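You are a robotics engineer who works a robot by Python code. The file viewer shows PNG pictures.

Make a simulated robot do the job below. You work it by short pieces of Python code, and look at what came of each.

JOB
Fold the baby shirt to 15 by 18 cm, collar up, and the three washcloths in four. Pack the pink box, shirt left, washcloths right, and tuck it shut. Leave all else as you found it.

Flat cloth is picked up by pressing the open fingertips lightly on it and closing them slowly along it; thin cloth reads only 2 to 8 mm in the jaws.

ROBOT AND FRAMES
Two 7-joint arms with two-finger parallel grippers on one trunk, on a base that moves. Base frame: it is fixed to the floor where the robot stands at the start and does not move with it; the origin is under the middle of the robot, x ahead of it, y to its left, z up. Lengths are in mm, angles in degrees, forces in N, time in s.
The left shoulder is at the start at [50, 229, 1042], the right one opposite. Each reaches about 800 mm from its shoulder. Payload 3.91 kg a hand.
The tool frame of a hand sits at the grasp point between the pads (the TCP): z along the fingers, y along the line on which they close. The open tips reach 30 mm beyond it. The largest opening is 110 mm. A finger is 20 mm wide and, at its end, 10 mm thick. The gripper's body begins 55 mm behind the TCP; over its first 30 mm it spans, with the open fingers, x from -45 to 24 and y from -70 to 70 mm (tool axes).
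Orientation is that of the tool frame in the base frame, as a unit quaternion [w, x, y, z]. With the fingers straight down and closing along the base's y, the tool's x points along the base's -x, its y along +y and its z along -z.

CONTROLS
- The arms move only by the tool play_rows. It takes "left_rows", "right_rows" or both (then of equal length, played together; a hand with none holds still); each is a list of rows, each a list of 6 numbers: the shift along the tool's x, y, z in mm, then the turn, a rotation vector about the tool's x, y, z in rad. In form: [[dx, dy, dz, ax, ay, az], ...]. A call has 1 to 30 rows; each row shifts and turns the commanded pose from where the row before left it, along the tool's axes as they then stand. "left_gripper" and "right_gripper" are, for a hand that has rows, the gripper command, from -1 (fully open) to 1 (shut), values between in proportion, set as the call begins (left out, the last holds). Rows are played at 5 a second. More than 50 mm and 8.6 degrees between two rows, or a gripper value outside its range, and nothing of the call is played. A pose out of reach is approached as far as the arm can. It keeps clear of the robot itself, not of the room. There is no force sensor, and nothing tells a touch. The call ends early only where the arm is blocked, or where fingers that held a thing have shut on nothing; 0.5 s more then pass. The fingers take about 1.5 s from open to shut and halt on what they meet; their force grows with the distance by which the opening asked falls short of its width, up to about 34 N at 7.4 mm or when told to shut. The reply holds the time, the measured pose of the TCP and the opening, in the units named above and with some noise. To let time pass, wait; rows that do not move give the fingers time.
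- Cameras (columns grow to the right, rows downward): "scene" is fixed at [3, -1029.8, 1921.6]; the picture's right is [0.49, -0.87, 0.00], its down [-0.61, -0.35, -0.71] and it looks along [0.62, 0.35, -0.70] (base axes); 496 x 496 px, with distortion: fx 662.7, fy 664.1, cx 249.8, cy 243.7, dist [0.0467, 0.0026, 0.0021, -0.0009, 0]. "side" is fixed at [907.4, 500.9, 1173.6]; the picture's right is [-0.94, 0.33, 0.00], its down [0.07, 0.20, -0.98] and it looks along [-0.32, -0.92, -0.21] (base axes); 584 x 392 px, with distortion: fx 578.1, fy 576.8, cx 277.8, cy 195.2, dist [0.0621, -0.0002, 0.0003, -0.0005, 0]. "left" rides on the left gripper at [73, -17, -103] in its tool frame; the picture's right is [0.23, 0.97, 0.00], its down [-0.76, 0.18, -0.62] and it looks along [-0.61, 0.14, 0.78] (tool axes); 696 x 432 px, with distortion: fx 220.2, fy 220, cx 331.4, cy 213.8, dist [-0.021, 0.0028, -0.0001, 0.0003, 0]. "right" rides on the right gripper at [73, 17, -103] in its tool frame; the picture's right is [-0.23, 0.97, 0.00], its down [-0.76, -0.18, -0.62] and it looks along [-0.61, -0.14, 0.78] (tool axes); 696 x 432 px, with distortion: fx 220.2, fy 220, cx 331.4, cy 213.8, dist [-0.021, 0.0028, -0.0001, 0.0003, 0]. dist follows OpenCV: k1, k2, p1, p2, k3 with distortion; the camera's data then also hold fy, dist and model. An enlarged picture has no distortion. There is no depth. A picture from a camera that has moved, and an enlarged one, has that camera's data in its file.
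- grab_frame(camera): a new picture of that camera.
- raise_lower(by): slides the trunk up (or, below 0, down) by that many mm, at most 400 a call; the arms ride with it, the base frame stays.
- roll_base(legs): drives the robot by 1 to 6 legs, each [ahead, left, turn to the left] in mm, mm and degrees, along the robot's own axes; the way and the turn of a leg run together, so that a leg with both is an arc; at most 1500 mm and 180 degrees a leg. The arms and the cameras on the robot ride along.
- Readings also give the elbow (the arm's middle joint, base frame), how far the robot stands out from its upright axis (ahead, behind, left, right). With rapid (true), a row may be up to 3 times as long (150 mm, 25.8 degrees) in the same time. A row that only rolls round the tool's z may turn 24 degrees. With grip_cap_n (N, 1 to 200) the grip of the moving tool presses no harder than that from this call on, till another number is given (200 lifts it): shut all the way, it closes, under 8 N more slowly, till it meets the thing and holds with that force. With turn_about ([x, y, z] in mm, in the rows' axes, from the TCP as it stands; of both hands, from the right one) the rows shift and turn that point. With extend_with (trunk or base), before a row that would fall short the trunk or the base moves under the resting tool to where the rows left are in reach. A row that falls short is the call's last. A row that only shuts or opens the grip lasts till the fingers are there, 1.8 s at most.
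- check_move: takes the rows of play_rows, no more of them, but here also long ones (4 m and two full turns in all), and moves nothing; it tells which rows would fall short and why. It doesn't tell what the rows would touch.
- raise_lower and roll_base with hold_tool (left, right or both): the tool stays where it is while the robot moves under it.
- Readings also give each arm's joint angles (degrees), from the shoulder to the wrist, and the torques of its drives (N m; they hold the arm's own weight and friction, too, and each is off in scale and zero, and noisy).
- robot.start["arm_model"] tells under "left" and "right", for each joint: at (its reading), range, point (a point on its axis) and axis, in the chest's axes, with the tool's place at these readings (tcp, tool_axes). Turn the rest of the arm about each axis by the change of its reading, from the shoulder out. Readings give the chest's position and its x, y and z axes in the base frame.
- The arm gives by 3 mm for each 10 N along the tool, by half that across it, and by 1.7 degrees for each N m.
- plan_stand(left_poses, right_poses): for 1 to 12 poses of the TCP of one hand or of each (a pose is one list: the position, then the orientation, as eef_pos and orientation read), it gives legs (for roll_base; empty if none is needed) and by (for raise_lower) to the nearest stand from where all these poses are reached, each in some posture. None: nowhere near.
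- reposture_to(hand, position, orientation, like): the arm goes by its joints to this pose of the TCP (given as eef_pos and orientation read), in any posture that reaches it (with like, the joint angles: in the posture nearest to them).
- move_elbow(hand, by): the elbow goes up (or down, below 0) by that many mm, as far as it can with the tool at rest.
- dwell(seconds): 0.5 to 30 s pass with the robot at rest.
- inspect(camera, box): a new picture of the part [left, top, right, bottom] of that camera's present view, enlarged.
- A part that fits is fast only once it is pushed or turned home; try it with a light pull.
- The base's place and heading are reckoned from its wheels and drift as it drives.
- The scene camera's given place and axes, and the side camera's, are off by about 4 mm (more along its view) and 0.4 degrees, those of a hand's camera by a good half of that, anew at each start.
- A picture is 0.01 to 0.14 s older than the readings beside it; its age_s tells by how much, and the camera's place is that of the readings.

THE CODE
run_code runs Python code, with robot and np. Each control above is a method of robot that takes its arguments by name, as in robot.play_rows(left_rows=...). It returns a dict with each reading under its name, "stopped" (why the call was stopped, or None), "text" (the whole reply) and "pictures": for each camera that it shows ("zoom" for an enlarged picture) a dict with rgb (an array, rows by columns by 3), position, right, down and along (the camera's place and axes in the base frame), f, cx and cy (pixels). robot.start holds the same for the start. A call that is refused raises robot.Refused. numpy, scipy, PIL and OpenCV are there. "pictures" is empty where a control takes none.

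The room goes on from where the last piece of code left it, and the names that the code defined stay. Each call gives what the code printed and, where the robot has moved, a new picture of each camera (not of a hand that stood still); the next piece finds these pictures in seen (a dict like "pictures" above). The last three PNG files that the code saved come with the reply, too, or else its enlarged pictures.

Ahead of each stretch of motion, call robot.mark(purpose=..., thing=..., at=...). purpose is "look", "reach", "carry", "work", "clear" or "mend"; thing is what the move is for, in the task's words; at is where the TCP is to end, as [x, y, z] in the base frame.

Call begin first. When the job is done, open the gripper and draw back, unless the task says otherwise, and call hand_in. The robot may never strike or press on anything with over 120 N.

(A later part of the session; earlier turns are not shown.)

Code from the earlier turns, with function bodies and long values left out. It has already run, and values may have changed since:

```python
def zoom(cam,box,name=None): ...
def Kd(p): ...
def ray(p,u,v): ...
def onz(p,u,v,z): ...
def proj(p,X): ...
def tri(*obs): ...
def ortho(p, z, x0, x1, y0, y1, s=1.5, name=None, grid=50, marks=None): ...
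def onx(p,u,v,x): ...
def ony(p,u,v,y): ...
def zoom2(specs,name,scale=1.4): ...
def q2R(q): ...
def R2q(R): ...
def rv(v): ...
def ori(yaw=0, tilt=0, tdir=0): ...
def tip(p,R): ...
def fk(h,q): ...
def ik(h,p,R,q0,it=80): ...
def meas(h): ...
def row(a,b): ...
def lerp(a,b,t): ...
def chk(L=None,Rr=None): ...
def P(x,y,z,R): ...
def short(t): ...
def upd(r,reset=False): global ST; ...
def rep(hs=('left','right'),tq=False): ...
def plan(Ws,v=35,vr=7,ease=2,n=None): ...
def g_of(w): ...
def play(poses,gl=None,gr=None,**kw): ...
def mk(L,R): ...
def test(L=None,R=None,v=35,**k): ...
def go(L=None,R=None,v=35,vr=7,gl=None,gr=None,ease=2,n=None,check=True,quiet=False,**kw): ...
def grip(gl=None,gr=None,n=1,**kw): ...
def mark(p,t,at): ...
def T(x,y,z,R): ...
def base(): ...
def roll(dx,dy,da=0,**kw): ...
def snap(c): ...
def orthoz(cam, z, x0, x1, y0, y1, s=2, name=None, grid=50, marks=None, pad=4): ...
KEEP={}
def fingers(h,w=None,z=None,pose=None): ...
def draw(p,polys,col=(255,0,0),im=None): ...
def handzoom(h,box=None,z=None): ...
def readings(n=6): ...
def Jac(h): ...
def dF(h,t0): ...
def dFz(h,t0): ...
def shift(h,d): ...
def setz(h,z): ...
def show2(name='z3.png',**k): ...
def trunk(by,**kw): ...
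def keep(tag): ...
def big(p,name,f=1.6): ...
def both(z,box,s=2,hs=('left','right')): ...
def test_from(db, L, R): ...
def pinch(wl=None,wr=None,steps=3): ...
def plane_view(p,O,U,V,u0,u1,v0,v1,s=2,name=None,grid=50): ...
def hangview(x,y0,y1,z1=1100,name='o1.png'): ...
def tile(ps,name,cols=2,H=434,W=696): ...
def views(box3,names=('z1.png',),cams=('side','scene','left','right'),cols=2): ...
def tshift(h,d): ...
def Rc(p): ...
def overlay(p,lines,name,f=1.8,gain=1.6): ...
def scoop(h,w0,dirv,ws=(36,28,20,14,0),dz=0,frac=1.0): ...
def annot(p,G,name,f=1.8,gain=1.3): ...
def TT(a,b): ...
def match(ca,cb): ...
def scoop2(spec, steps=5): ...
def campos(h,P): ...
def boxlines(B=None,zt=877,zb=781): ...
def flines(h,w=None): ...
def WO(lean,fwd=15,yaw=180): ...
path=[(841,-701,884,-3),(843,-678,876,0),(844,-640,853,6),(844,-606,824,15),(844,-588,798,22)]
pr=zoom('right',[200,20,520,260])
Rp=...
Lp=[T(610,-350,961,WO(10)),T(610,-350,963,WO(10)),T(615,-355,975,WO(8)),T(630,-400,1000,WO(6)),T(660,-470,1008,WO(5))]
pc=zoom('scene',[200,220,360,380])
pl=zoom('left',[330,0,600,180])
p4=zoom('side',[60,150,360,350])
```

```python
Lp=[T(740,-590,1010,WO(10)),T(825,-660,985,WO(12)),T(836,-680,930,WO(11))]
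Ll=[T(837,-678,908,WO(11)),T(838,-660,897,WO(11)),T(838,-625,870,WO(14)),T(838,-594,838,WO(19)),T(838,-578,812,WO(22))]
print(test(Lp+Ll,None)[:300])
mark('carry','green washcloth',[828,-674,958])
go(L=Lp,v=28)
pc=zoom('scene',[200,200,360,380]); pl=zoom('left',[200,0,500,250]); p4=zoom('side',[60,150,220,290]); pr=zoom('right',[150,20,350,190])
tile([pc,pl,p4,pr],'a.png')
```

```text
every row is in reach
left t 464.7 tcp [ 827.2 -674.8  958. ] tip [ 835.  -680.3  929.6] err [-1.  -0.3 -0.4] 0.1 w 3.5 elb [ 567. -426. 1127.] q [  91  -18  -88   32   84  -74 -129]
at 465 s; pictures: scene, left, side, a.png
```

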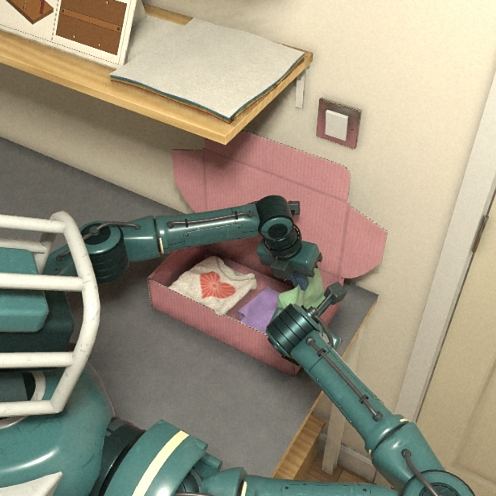

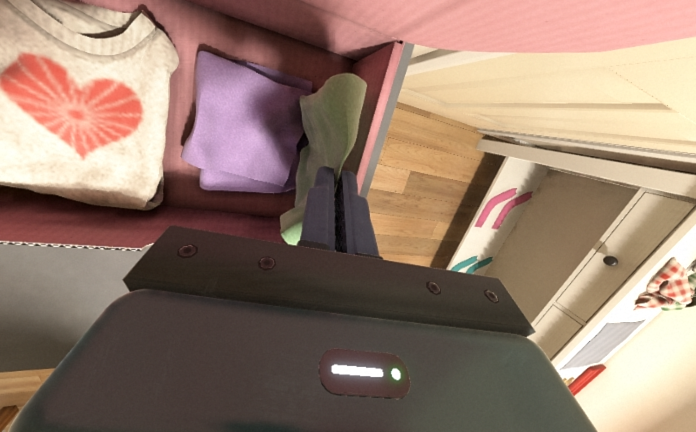

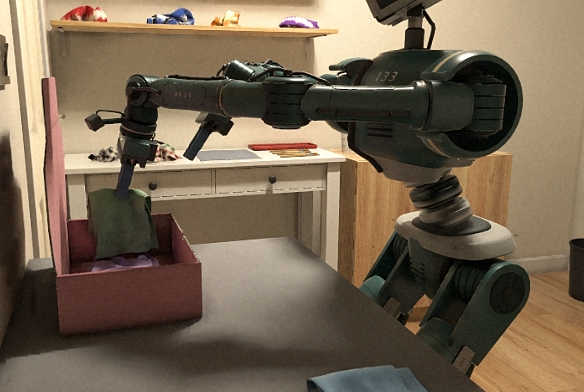

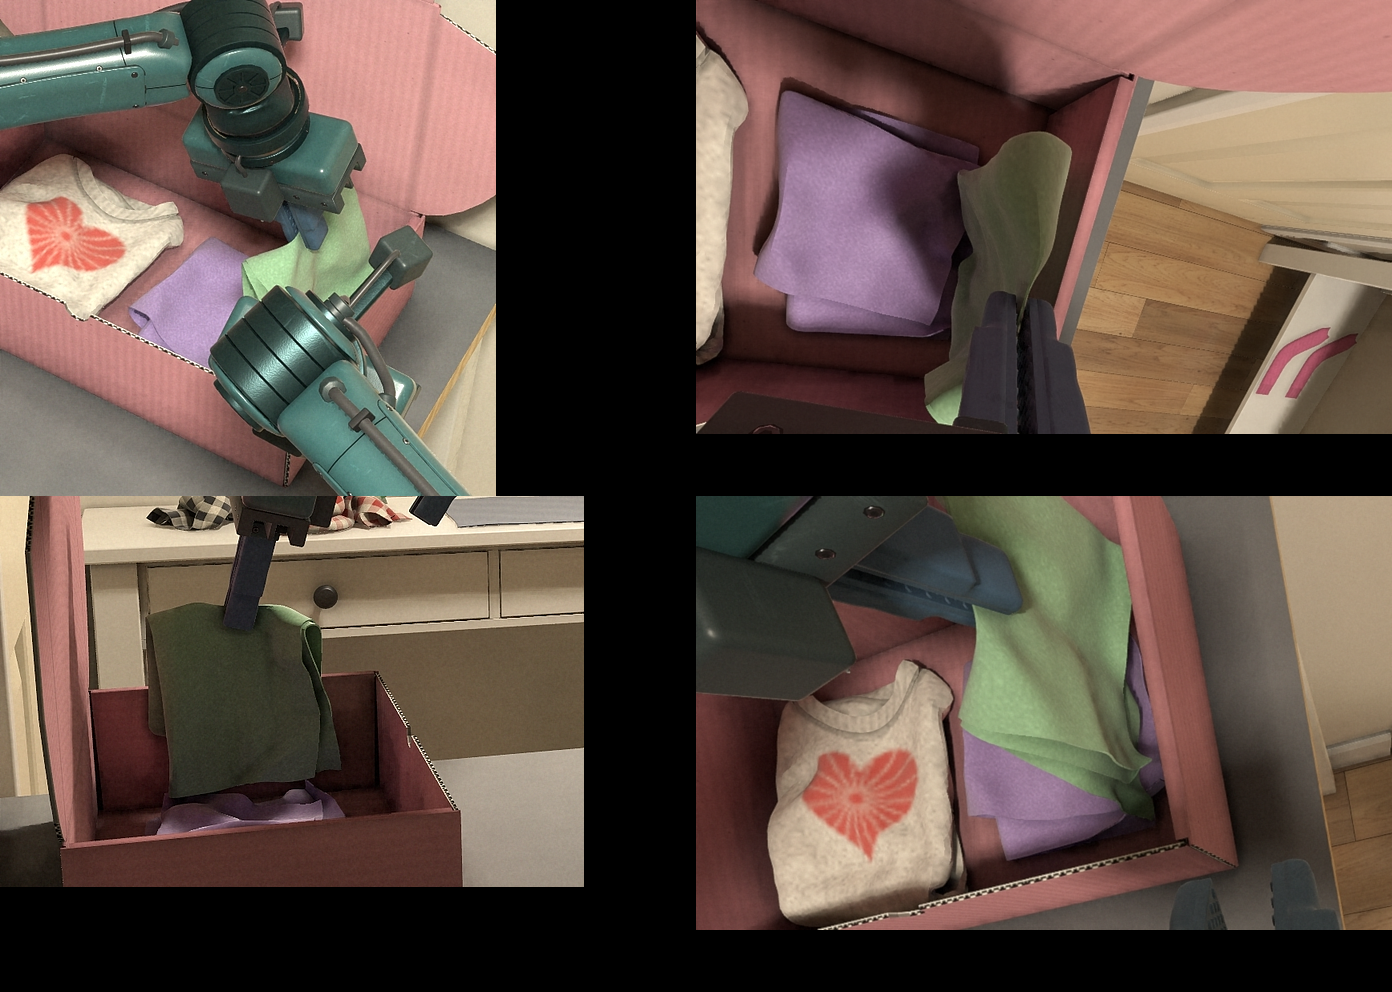

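```python
Ll=[T(838,-679,914,WO(11)),T(839,-660,902,WO(11)),T(840,-624,873,WO(14)),T(840,-593,840,WO(19)),T(840,-577,814,WO(22))]
mark('carry','green washcloth',[832,-566,841])
go(L=Ll,v=18)
pc=zoom('scene',[200,200,360,380]); pl=zoom('left',[200,0,520,260]); p4=zoom('side',[60,170,220,290]); pr=zoom('right',[150,20,350,190])
tile([pc,pl,p4,pr],'a.png')
orthoz('left',808,730,950,-750,-520,3.4,'o2.png')
```

```text
left t 468.0 tcp [ 832.3 -565.9  840.5] tip [ 840.1 -576.8  813.6] err [ 0.1  0.2 -0.4] 0.1 w 3.5 elb [ 579. -281. 1058.] q [  78   10  -91   60   84  -55 -127]
at 468 s; pictures: scene, left, side, a.png, o2.png
```

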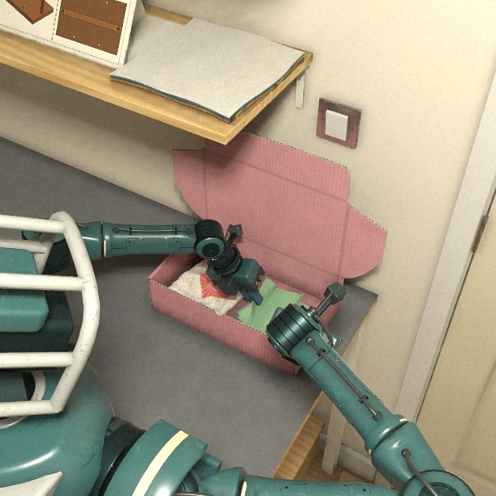

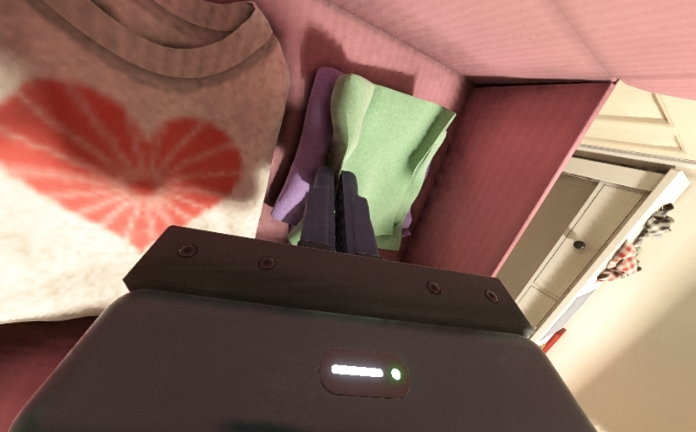

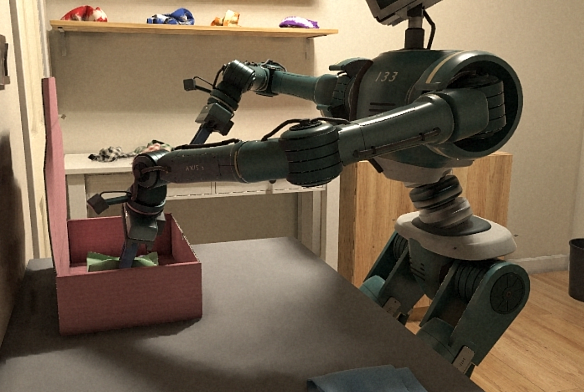

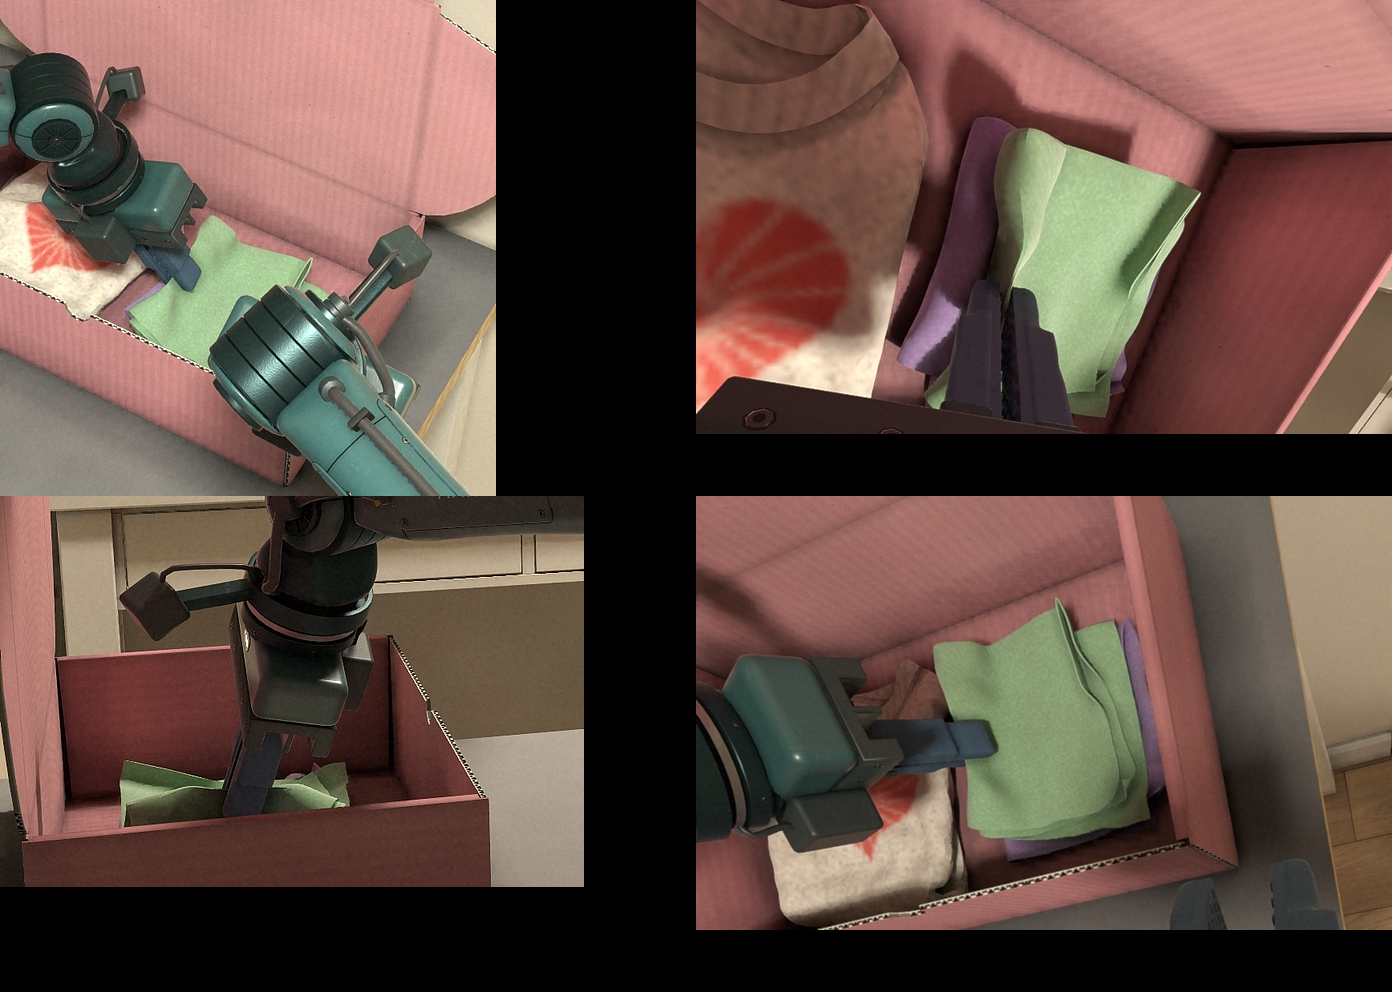

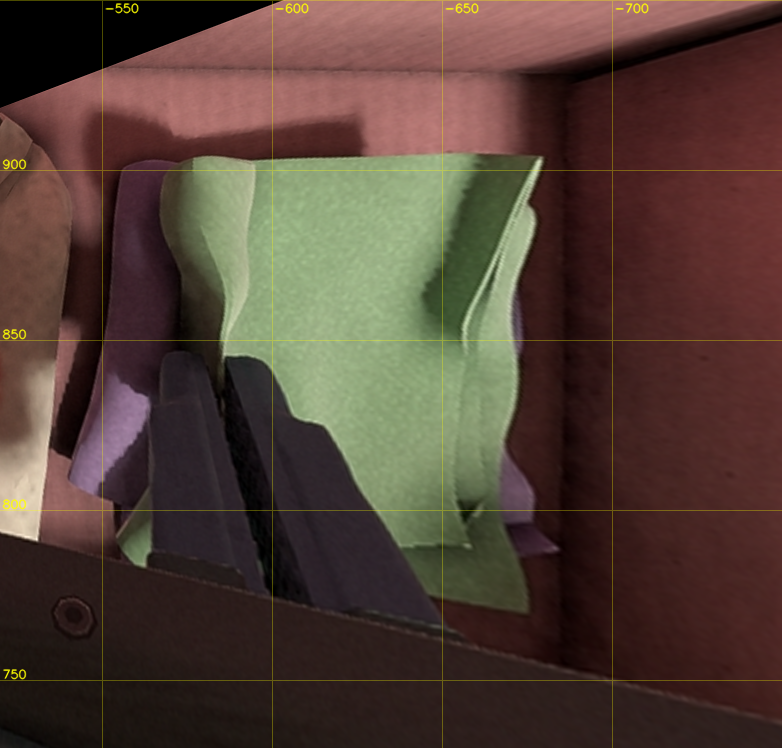

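```python
mark('carry','green washcloth',[832,-565,836])
go(L=[T(840,-576,809,WO(22))],v=10,quiet=True)
mark('clear','green washcloth',[700,-380,960])
grip(16,None,n=1)
go(L=[T(840,-563,813,WO(20)),T(835,-548,850,WO(18)),T(795,-490,925,WO(10))],v=28,quiet=True)
pl1=zoom('left',[330,0,600,200])
mark('reach','blue washcloth',[580,-110,858])
go(L=[T(690,-330,925,WO(2)),T(610,-160,870,WO(-8)),T(588,-106,830,WO(-10))],gl=38,v=38)
pc=zoom('scene',[200,220,360,380]); pr=zoom('right',[150,40,330,190])
tile([pc,pl1,pr],'a.png')
orthoz('left',790,490,690,-160,40,4,'o1.png')
```

```text
left t 474.6 tcp [ 578.8 -111.   858. ] tip [ 586.6 -106.   829.5] err [-1.4  0.  -0.5] 0.3 w 37.5 elb [ 274.   -4. 1116.] q [  85   94 -102  125   62  -69 -143]
at 475 s; pictures: scene, left, side, a.png, o1.png
```

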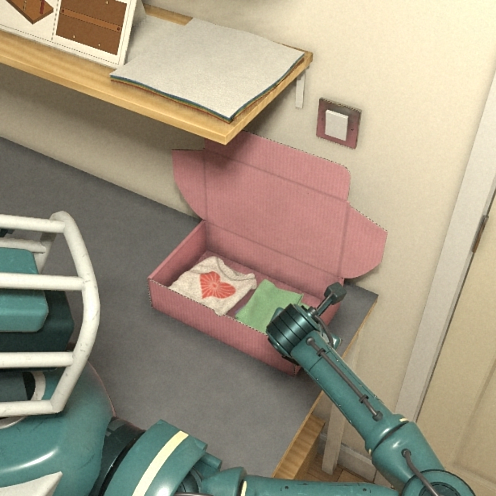

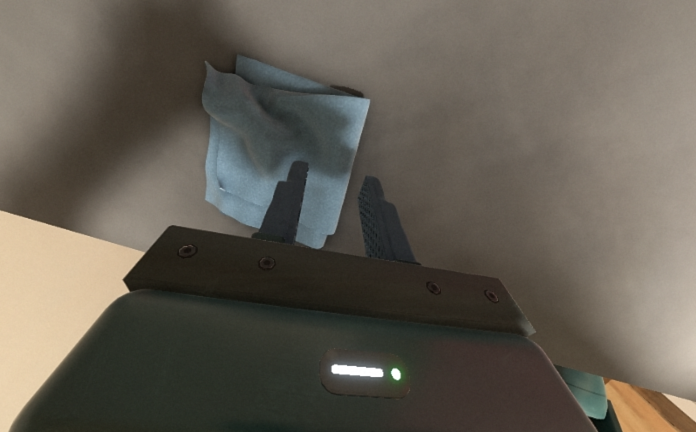

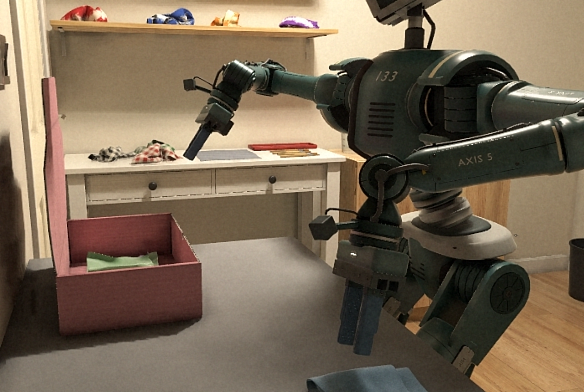

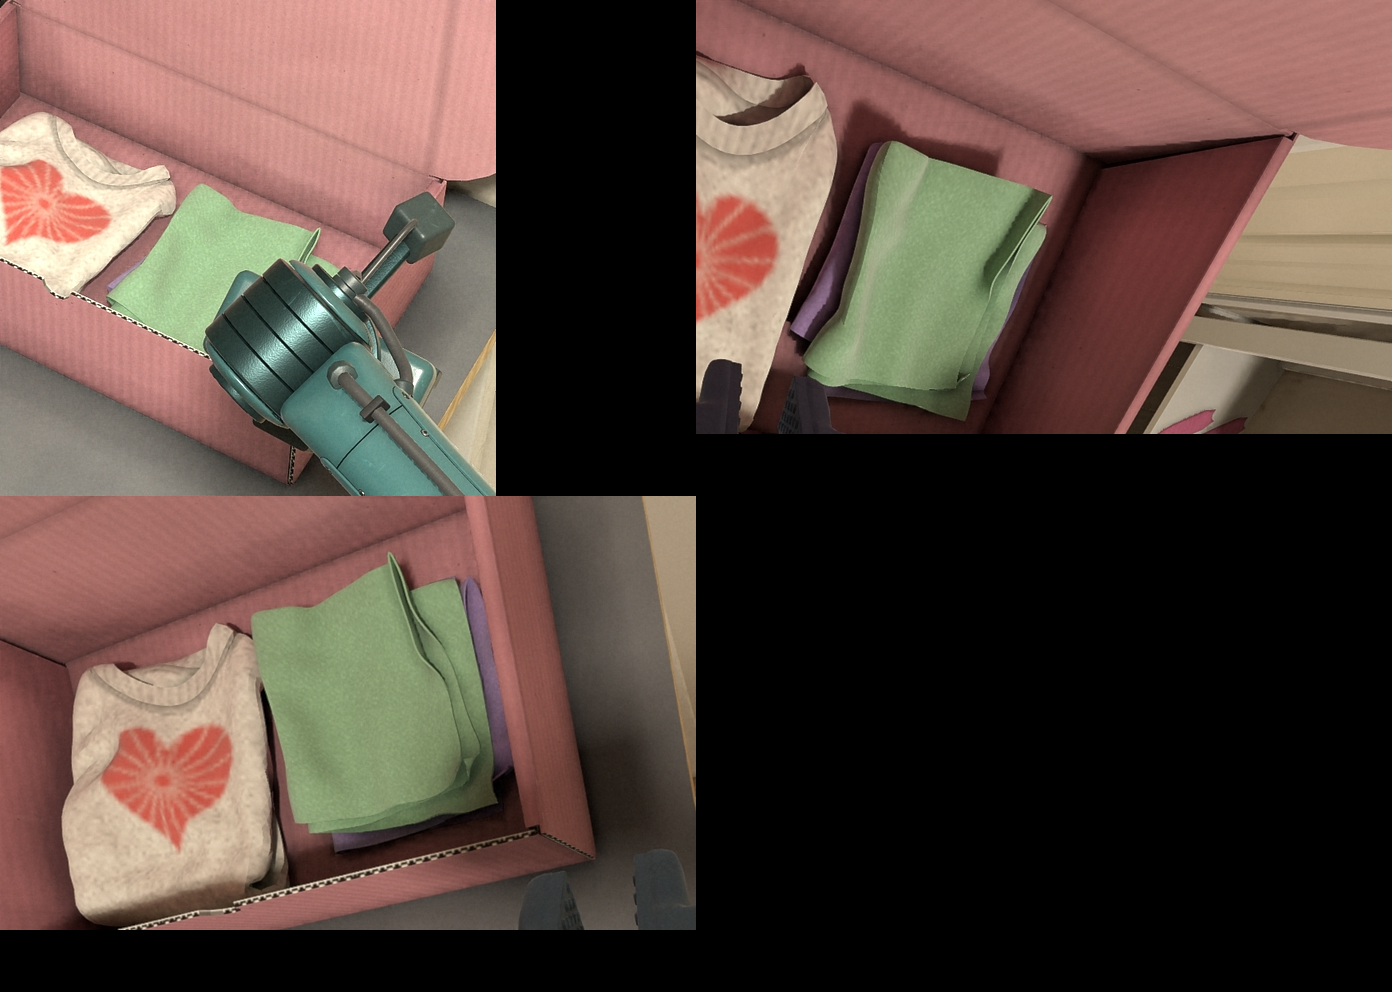

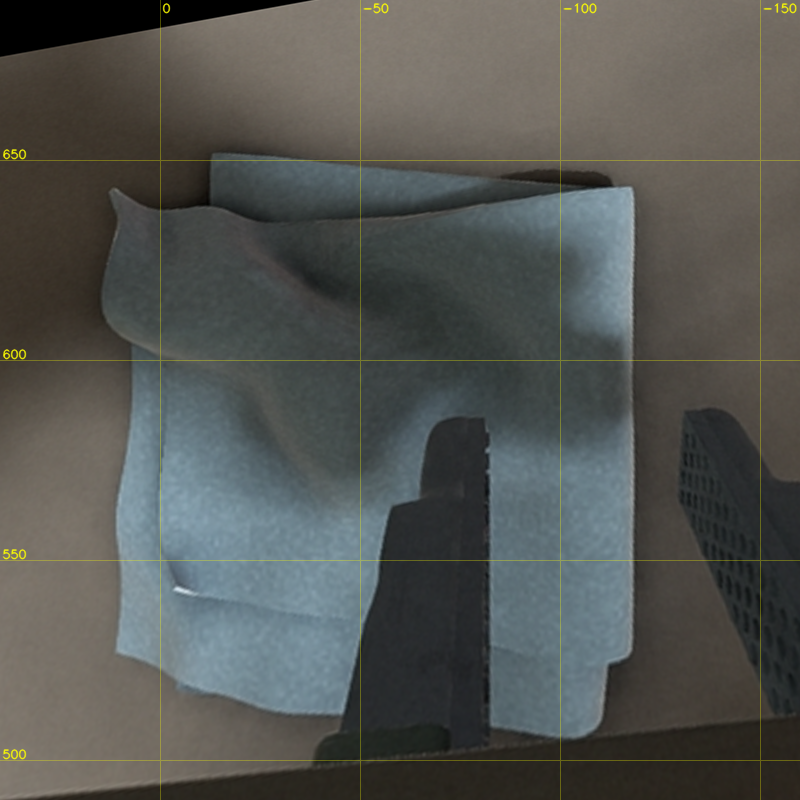

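```python
mark('reach','blue washcloth',[575,-109,815])
go(L=[T(583,-104,805,WO(-10)),T(583,-104,786.5,WO(-10))],v=16)
mark('work','blue washcloth',[575,-96,815])
scoop2({'left':(38,(0,1),0.75)},steps=4)
rep(['left'])
mark('carry','blue washcloth',[575,-75,875])
go(L=[T(583,-72,845,WO(-8))],v=18)
pl=zoom('left',[200,40,480,250]); p4=zoom('side',[290,290,450,392])
tile([pl,p4],'a.png')
```

```text
left t 476.0 tcp [ 574.7 -109.3  815.4] tip [ 582.5 -104.3  786.9] err [-0.5 -0.3  0.4] 0.2 w 37.4 elb [ 284.   -4. 1113.] q [  79   92 -106  123   57  -62 -140] 
left t 479.3 tcp [574.6 -96.7 815.1] tip [582.5 -91.7 786.6] err [-0.6 -0.4  0.1] 0.3 w 9.0 elb [ 278.   -4. 1114.] q [  79   93 -105  121   58  -61 -142] 
left t 481.0 tcp [575.2 -76.4 873.5] tip [583.  -72.3 844.8] err [-0.  -0.4 -0.2] 0.2 w 8.6 elb [ 247.   -6. 1115.] q [  90   99 -103  121   69  -69 -154]
at 481 s; pictures: scene, left, side, a.png
```

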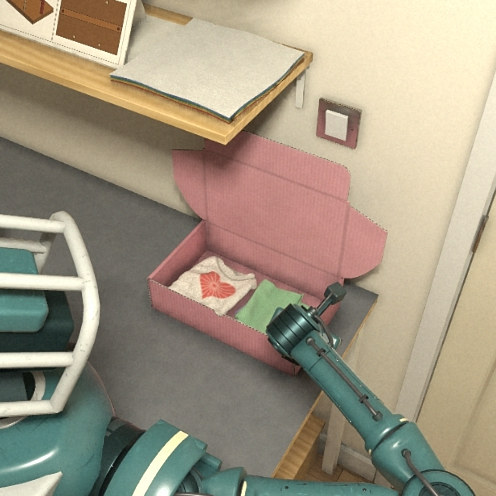

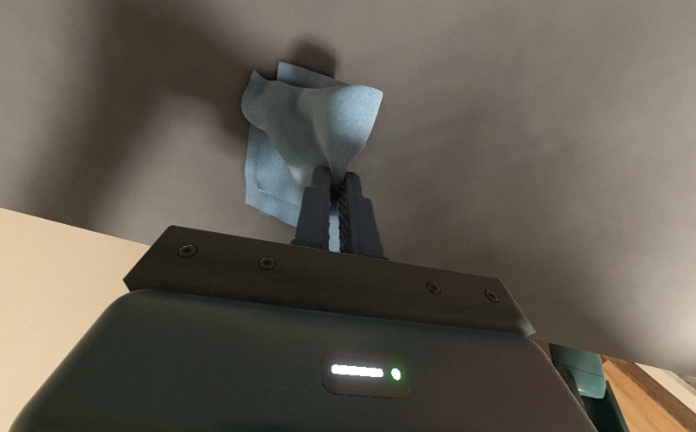

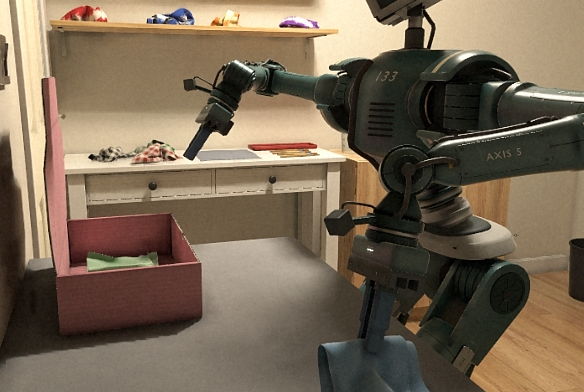

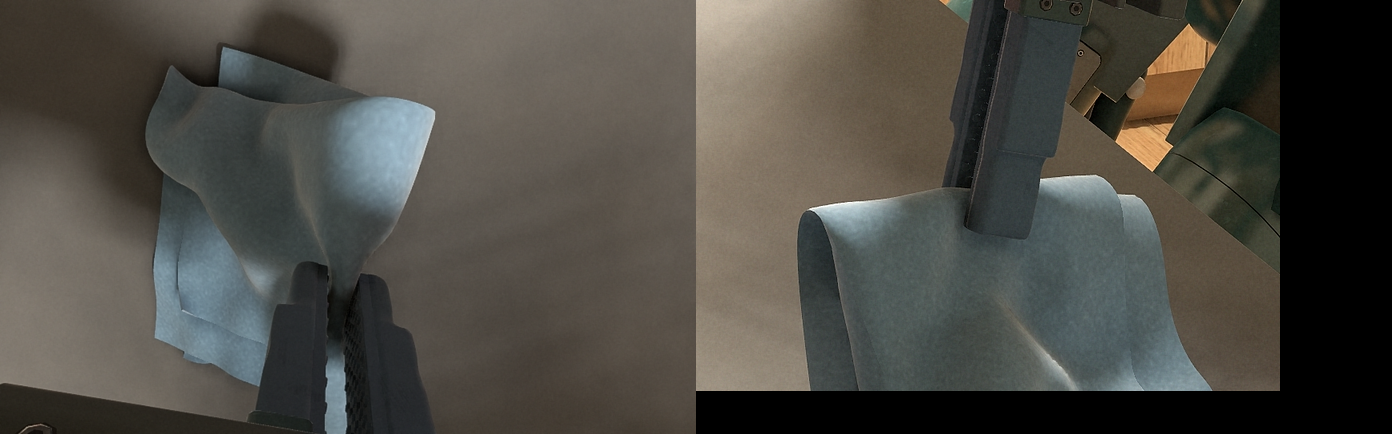

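```python
Lp=[T(586,-55,905,WO(-4)),T(600,-110,975,WO(0)),T(635,-330,1000,WO(2)),T(690,-490,1002,WO(3)),T(800,-556,995,WO(4)),T(840,-566,955,WO(4))]
Ll=[T(840,-567,934,WO(4)),T(840,-585,921,WO(4)),T(840,-620,891,WO(5)),T(840,-650,858,WO(7)),T(840,-666,830,WO(8))]
print(test(Lp+Ll,None,v=50)[:300])
mark('carry','blue washcloth',[832,-564,984])
go(L=Lp,v=32)
pc=zoom('scene',[200,200,360,380]); pl=zoom('left',[200,0,500,250]); p4=zoom('side',[60,140,220,290]); pr=zoom('right',[130,0,350,190])
tile([pc,pl,p4,pr],'a.png')
```

```text
every row is in reach
left t 486.4 tcp [ 831.6 -563.7  984.3] tip [ 839.3 -565.6  955.4] err [-0.6  0.3  0.4] 0.3 w 8.6 elb [ 586. -325. 1150.] q [  96    1  -90   54   85  -81 -126]
at 487 s; pictures: scene, left, side, a.png
```

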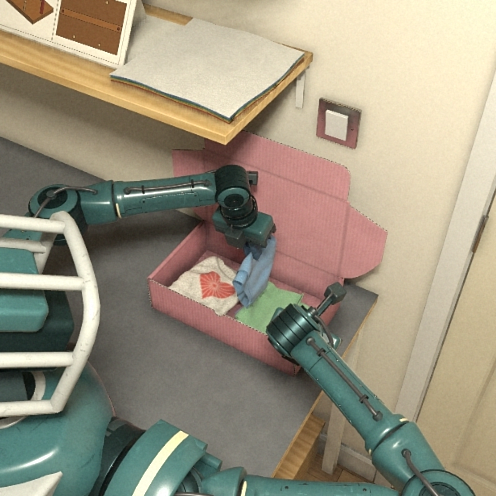

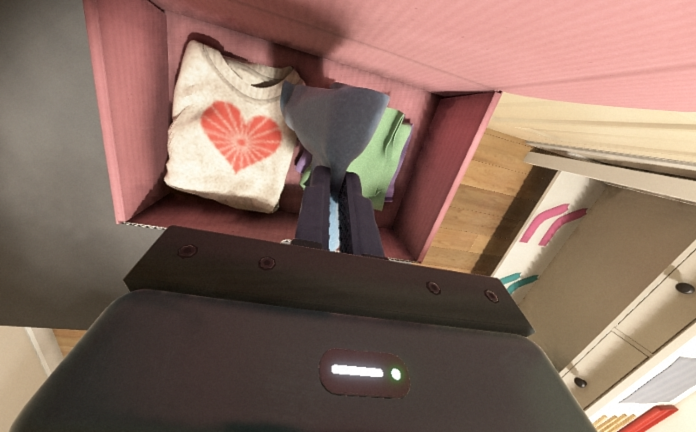

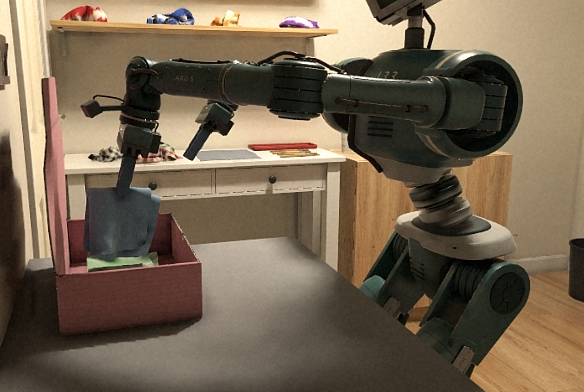

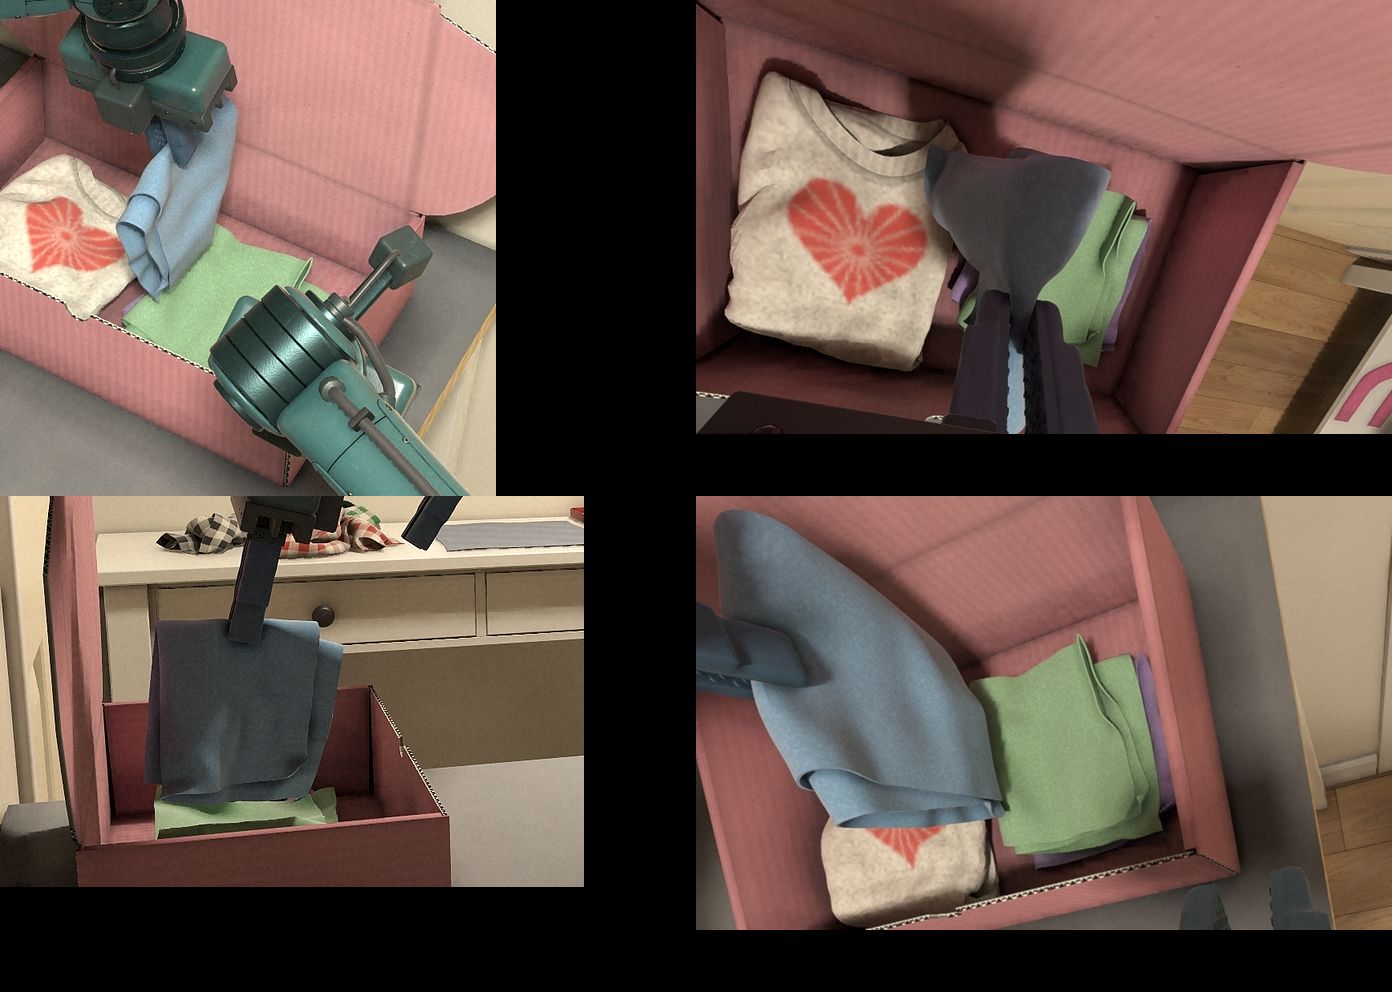

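```python
Ll=[T(841,-555,935,WO(4)),T(841,-555,921,WO(4)),T(841,-574,908,WO(4)),T(841,-611,882,WO(5)),T(841,-645,853,WO(7)),T(841,-664,832,WO(8))]
mark('carry','blue washcloth',[833,-660,861])
go(L=Ll,v=18)
pc=zoom('scene',[200,200,360,380]); pl=zoom('left',[150,0,500,250]); p4=zoom('side',[60,170,220,290]); pr=zoom('right',[150,20,350,190])
tile([pc,pl,p4,pr],'a.png')
orthoz('left',825,730,950,-750,-520,3.4,'o2.png')
```

```text
left t 490.0 tcp [ 832.8 -660.6  860.7] tip [ 840.6 -664.6  832. ] err [-0.4 -0.6  0. ] 0.2 w 8.5 elb [ 558. -440. 1079.] q [  82  -20  -92   24   81  -67 -133]
at 490 s; pictures: scene, left, side, a.png, o2.png
```

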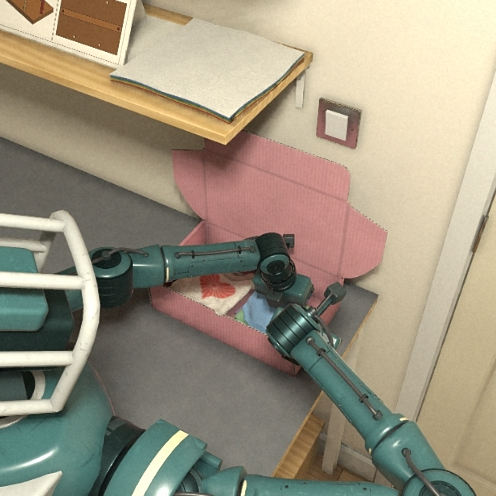

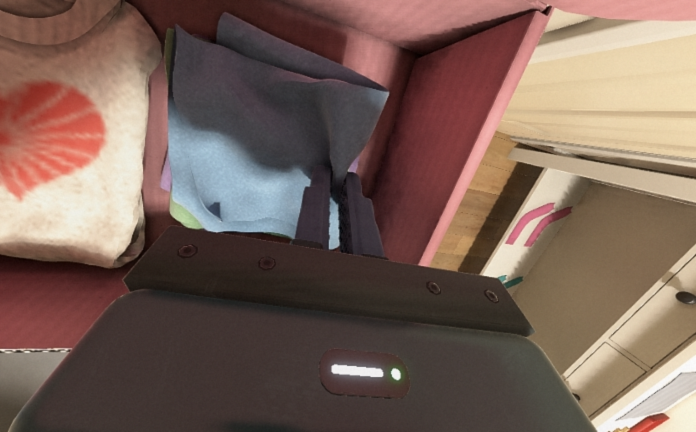

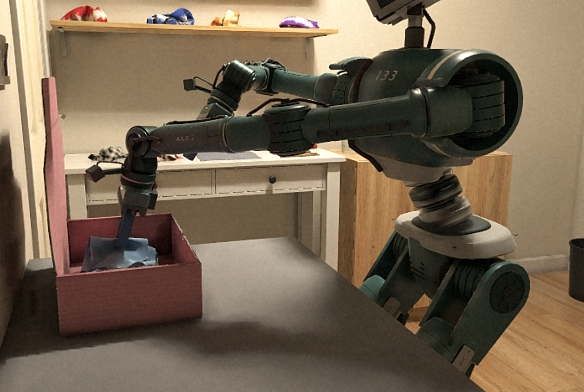

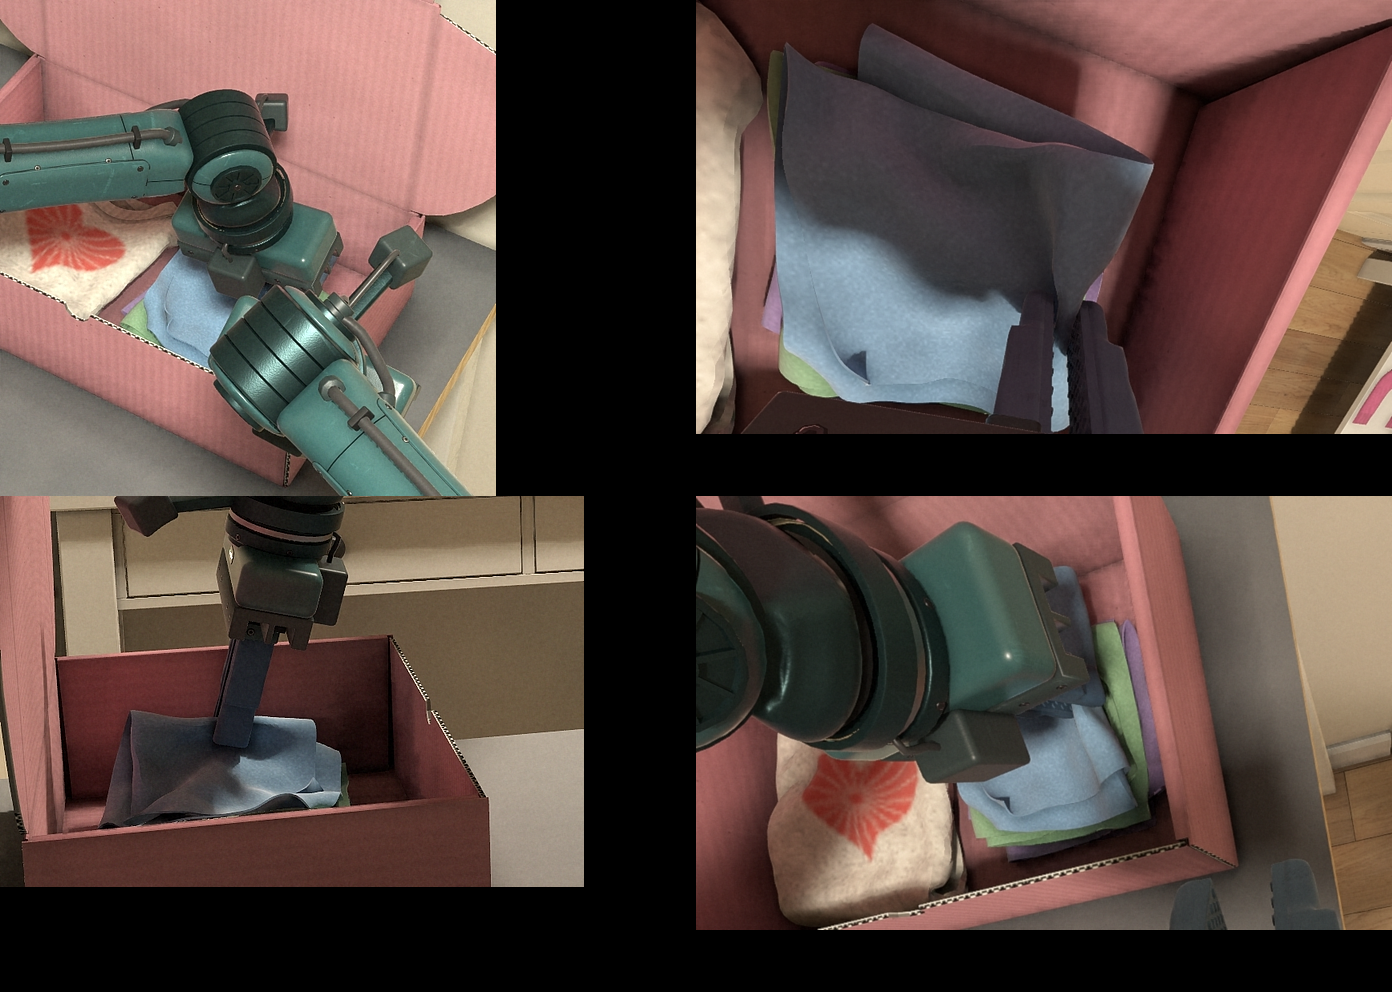

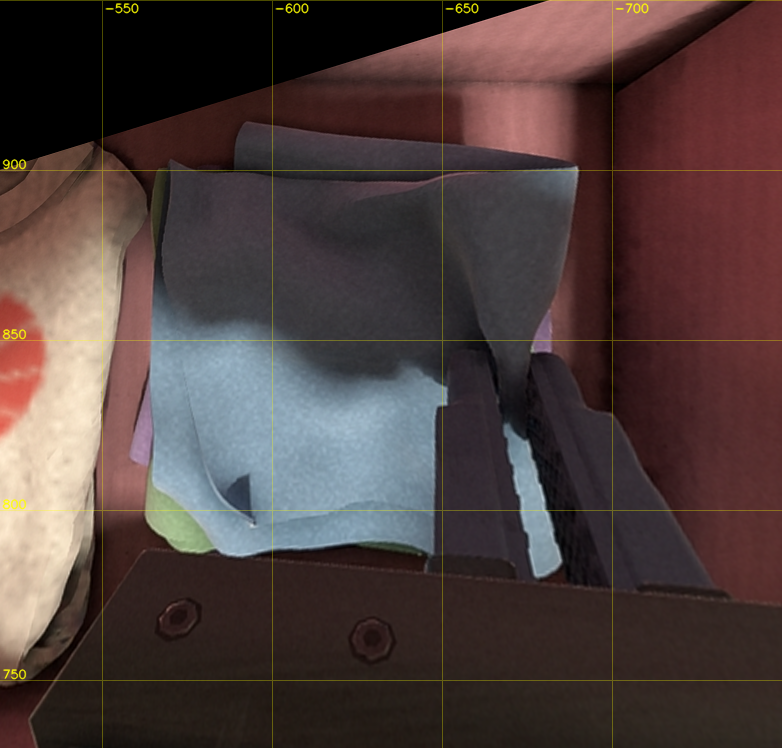

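```python
mark('carry','blue washcloth',[833,-663,853])
go(L=[T(841,-667,824,WO(8))],v=10,quiet=True)
mark('clear','blue washcloth',[740,-480,1000])
grip(22,None,n=1)
go(L=[T(841,-681,827,WO(9)),T(839,-680,865,WO(10)),T(815,-620,945,WO(8)),T(760,-500,985,WO(0,25))],v=26)
pc=zoom('scene',[140,200,360,380]); pl=zoom('left',[200,0,560,200]); p4=zoom('side',[40,170,220,290]); pr=zoom('right',[110,30,350,200])
tile([pc,pl,p4,pr],'a.png')
KEEP['packed']=(pc,pl,p4,pr)
orthoz('left',815,710,970,-750,-350,2.6,'o2.png')
```

```text
left hand would fall short: row 1 (row 1: joint 2 at its end (1 is at the shoulder); short by 6.0 mm and 0.0 degrees; another posture of the arm reaches the last pose; with extend_with the robot looks for a place from which the rows are in reach)
Traceback (most recent call last):
  File "code164", line 5, in <module>
    go(L=[T(841,-681,827,WO(9)),T(839,-680,865,WO(10)),T(815,-620,945,WO(8)),T(760,-500,985,WO(0,25))],v=26)
    ~~^^^^^^^^^^^^^^^^^^^^^^^^^^^^^^^^^^^^^^^^^^^^^^^^^^^^^^^^^^^^^^^^^^^^^^^^^^^^^^^^^^^^^^^^^^^^^^^^^^^^^^
  File "code10", line 68, in go
    print(t); raise RuntimeError('not in reach')
              ^^^^^^^^^^^^^^^^^^^^^^^^^^^^^^^^^^
RuntimeError: not in reach
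at 491 s; pictures: scene, left, side
```

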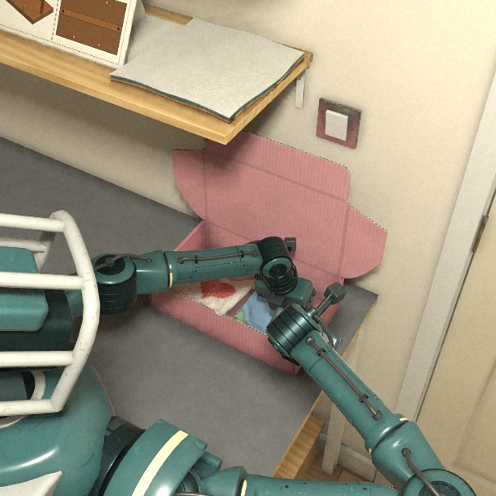

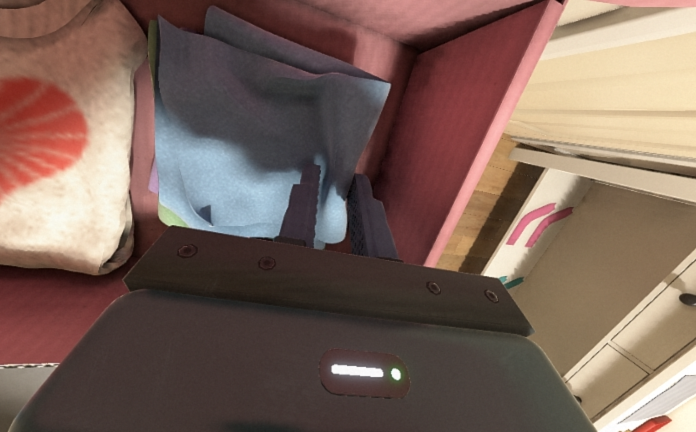

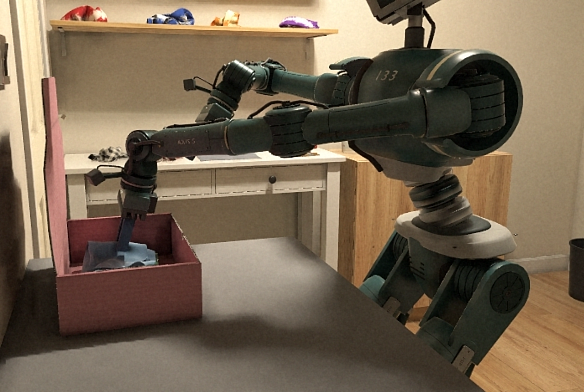

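```python
Lp=[T(840,-680,827,WO(14)),T(838,-681,865,WO(15)),T(815,-620,945,WO(10)),T(760,-500,985,WO(0,25))]
go(L=Lp,v=26)
pc=zoom('scene',[140,200,360,380]); pl=zoom('left',[200,0,560,200]); p4=zoom('side',[40,170,220,290]); pr=zoom('right',[110,30,350,200])
tile([pc,pl,p4,pr],'a.png')
KEEP['packed']=(pc,pl,p4,pr)
orthoz('left',815,710,970,-750,-350,2.6,'o2.png')
```

```text
left t 494.5 tcp [ 746.4 -499.8 1011.5] tip [ 759.2 -499.9  984.4] err [-0.9  0.2 -0.7] 0.4 w 21.4 elb [ 564. -216. 1185.] q [ 103   22  -94   97   78  -82 -104]
at 494 s; pictures: scene, left, side, a.png, o2.png
```

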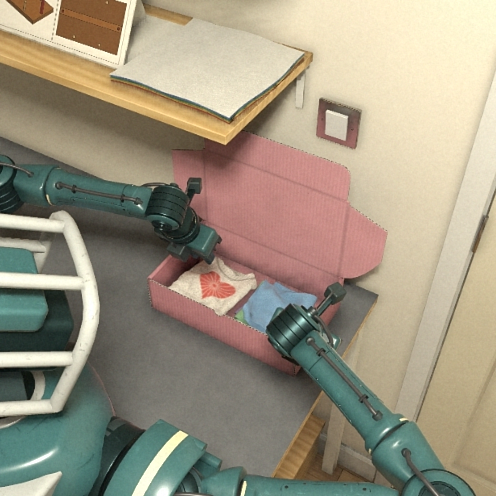

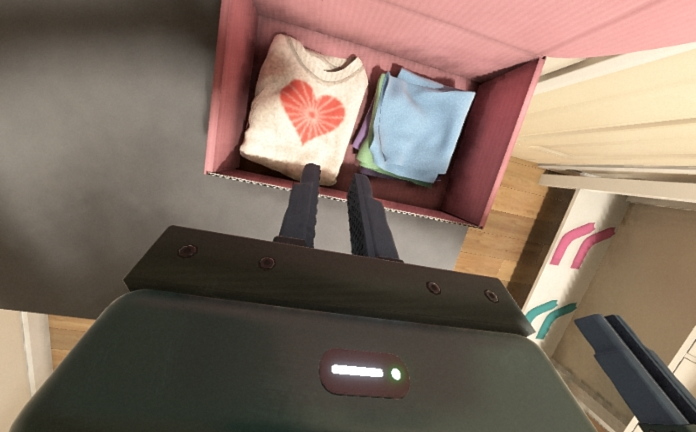

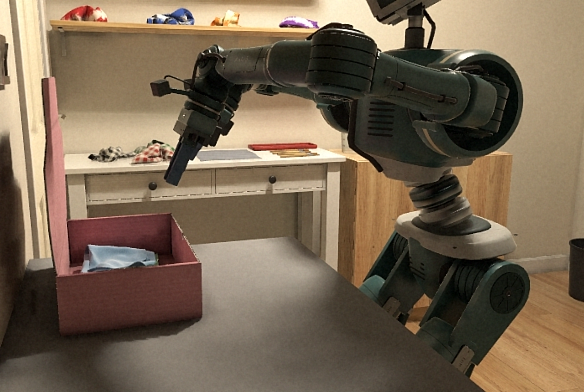

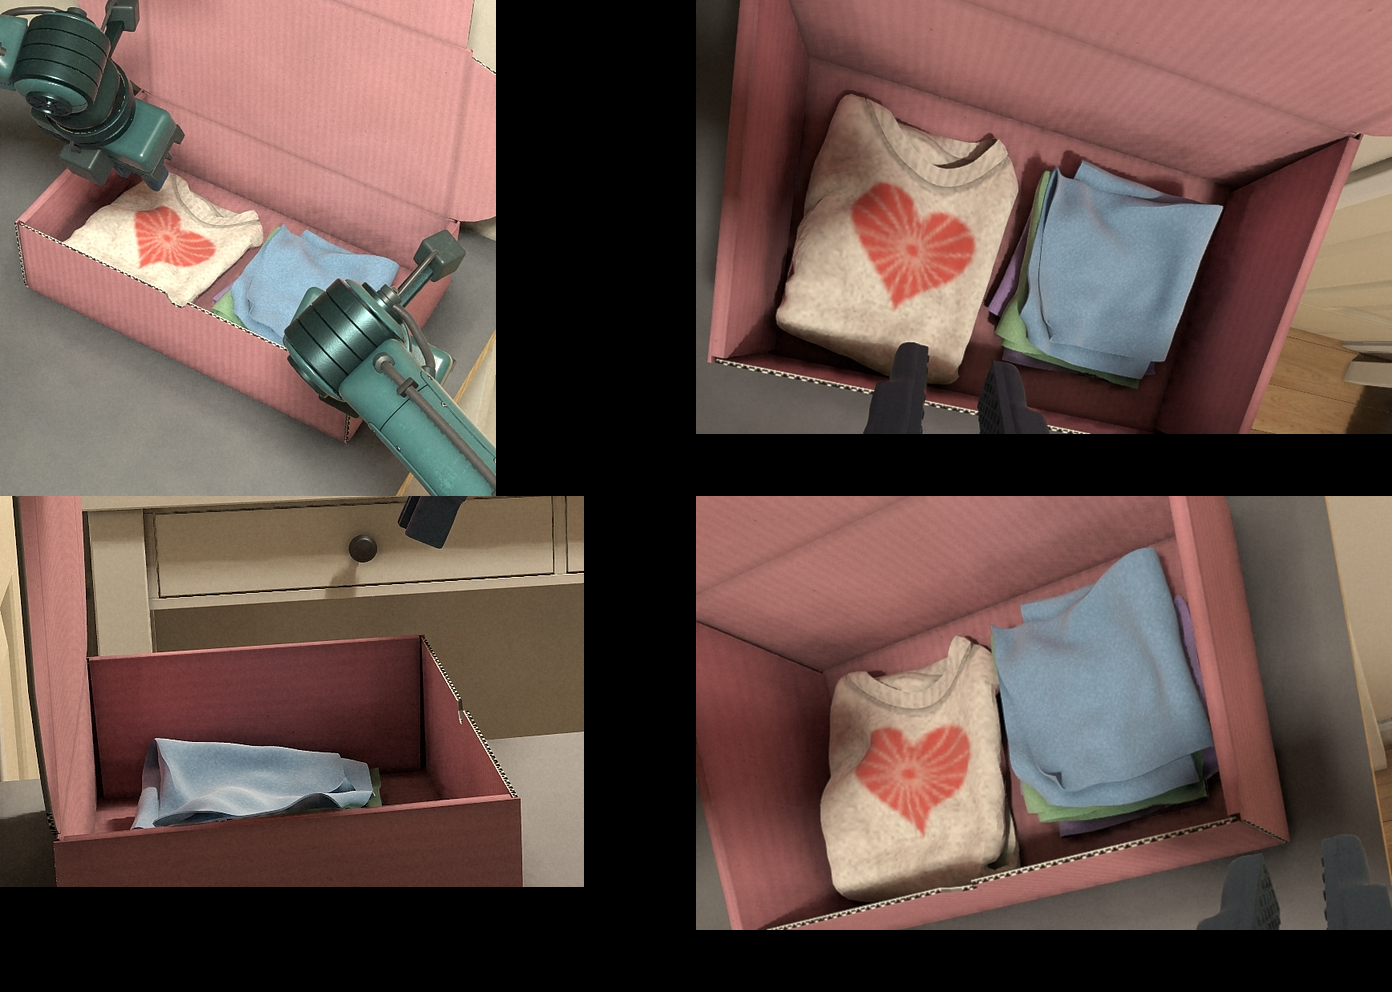

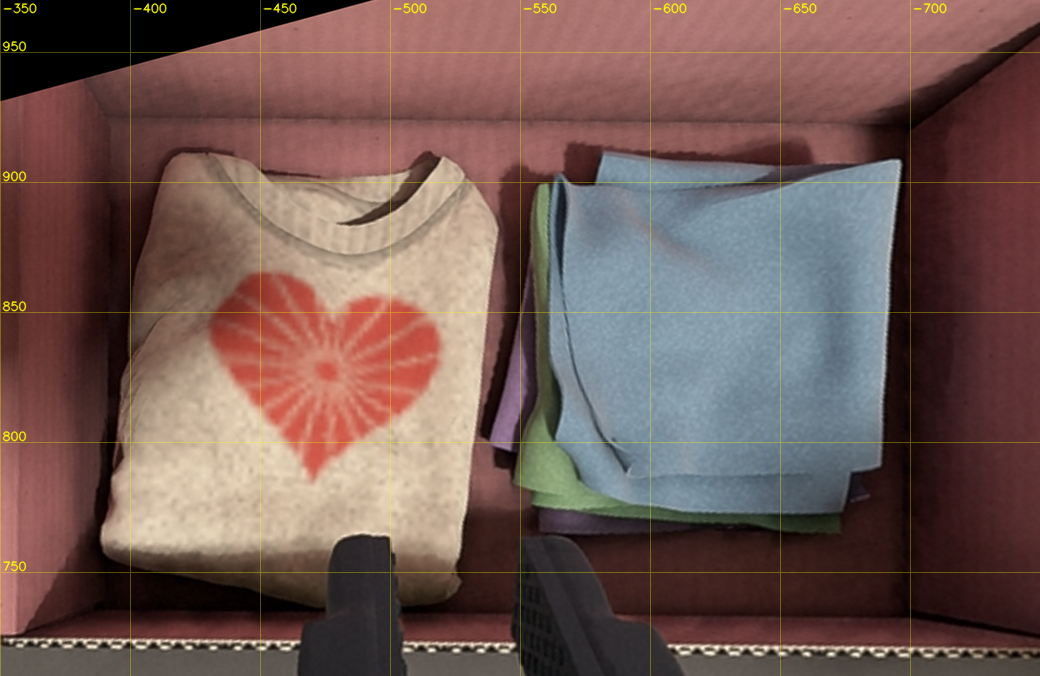

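```python
pc=zoom('scene',[150,90,400,340]); ps_=zoom('side',[10,60,130,300]); KEEP['lid']=(pc,ps_)
big(pc,'a.png',2)
p5=zoom('side',[10,60,110,160]); p6=zoom('side',[20,200,120,300]); tile([p5,p6,snap('right'),snap('left')],'b.png')
big(ps_,'c.png',2)
```

```text
at 494 s; pictures: a.png, b.png, c.png
```

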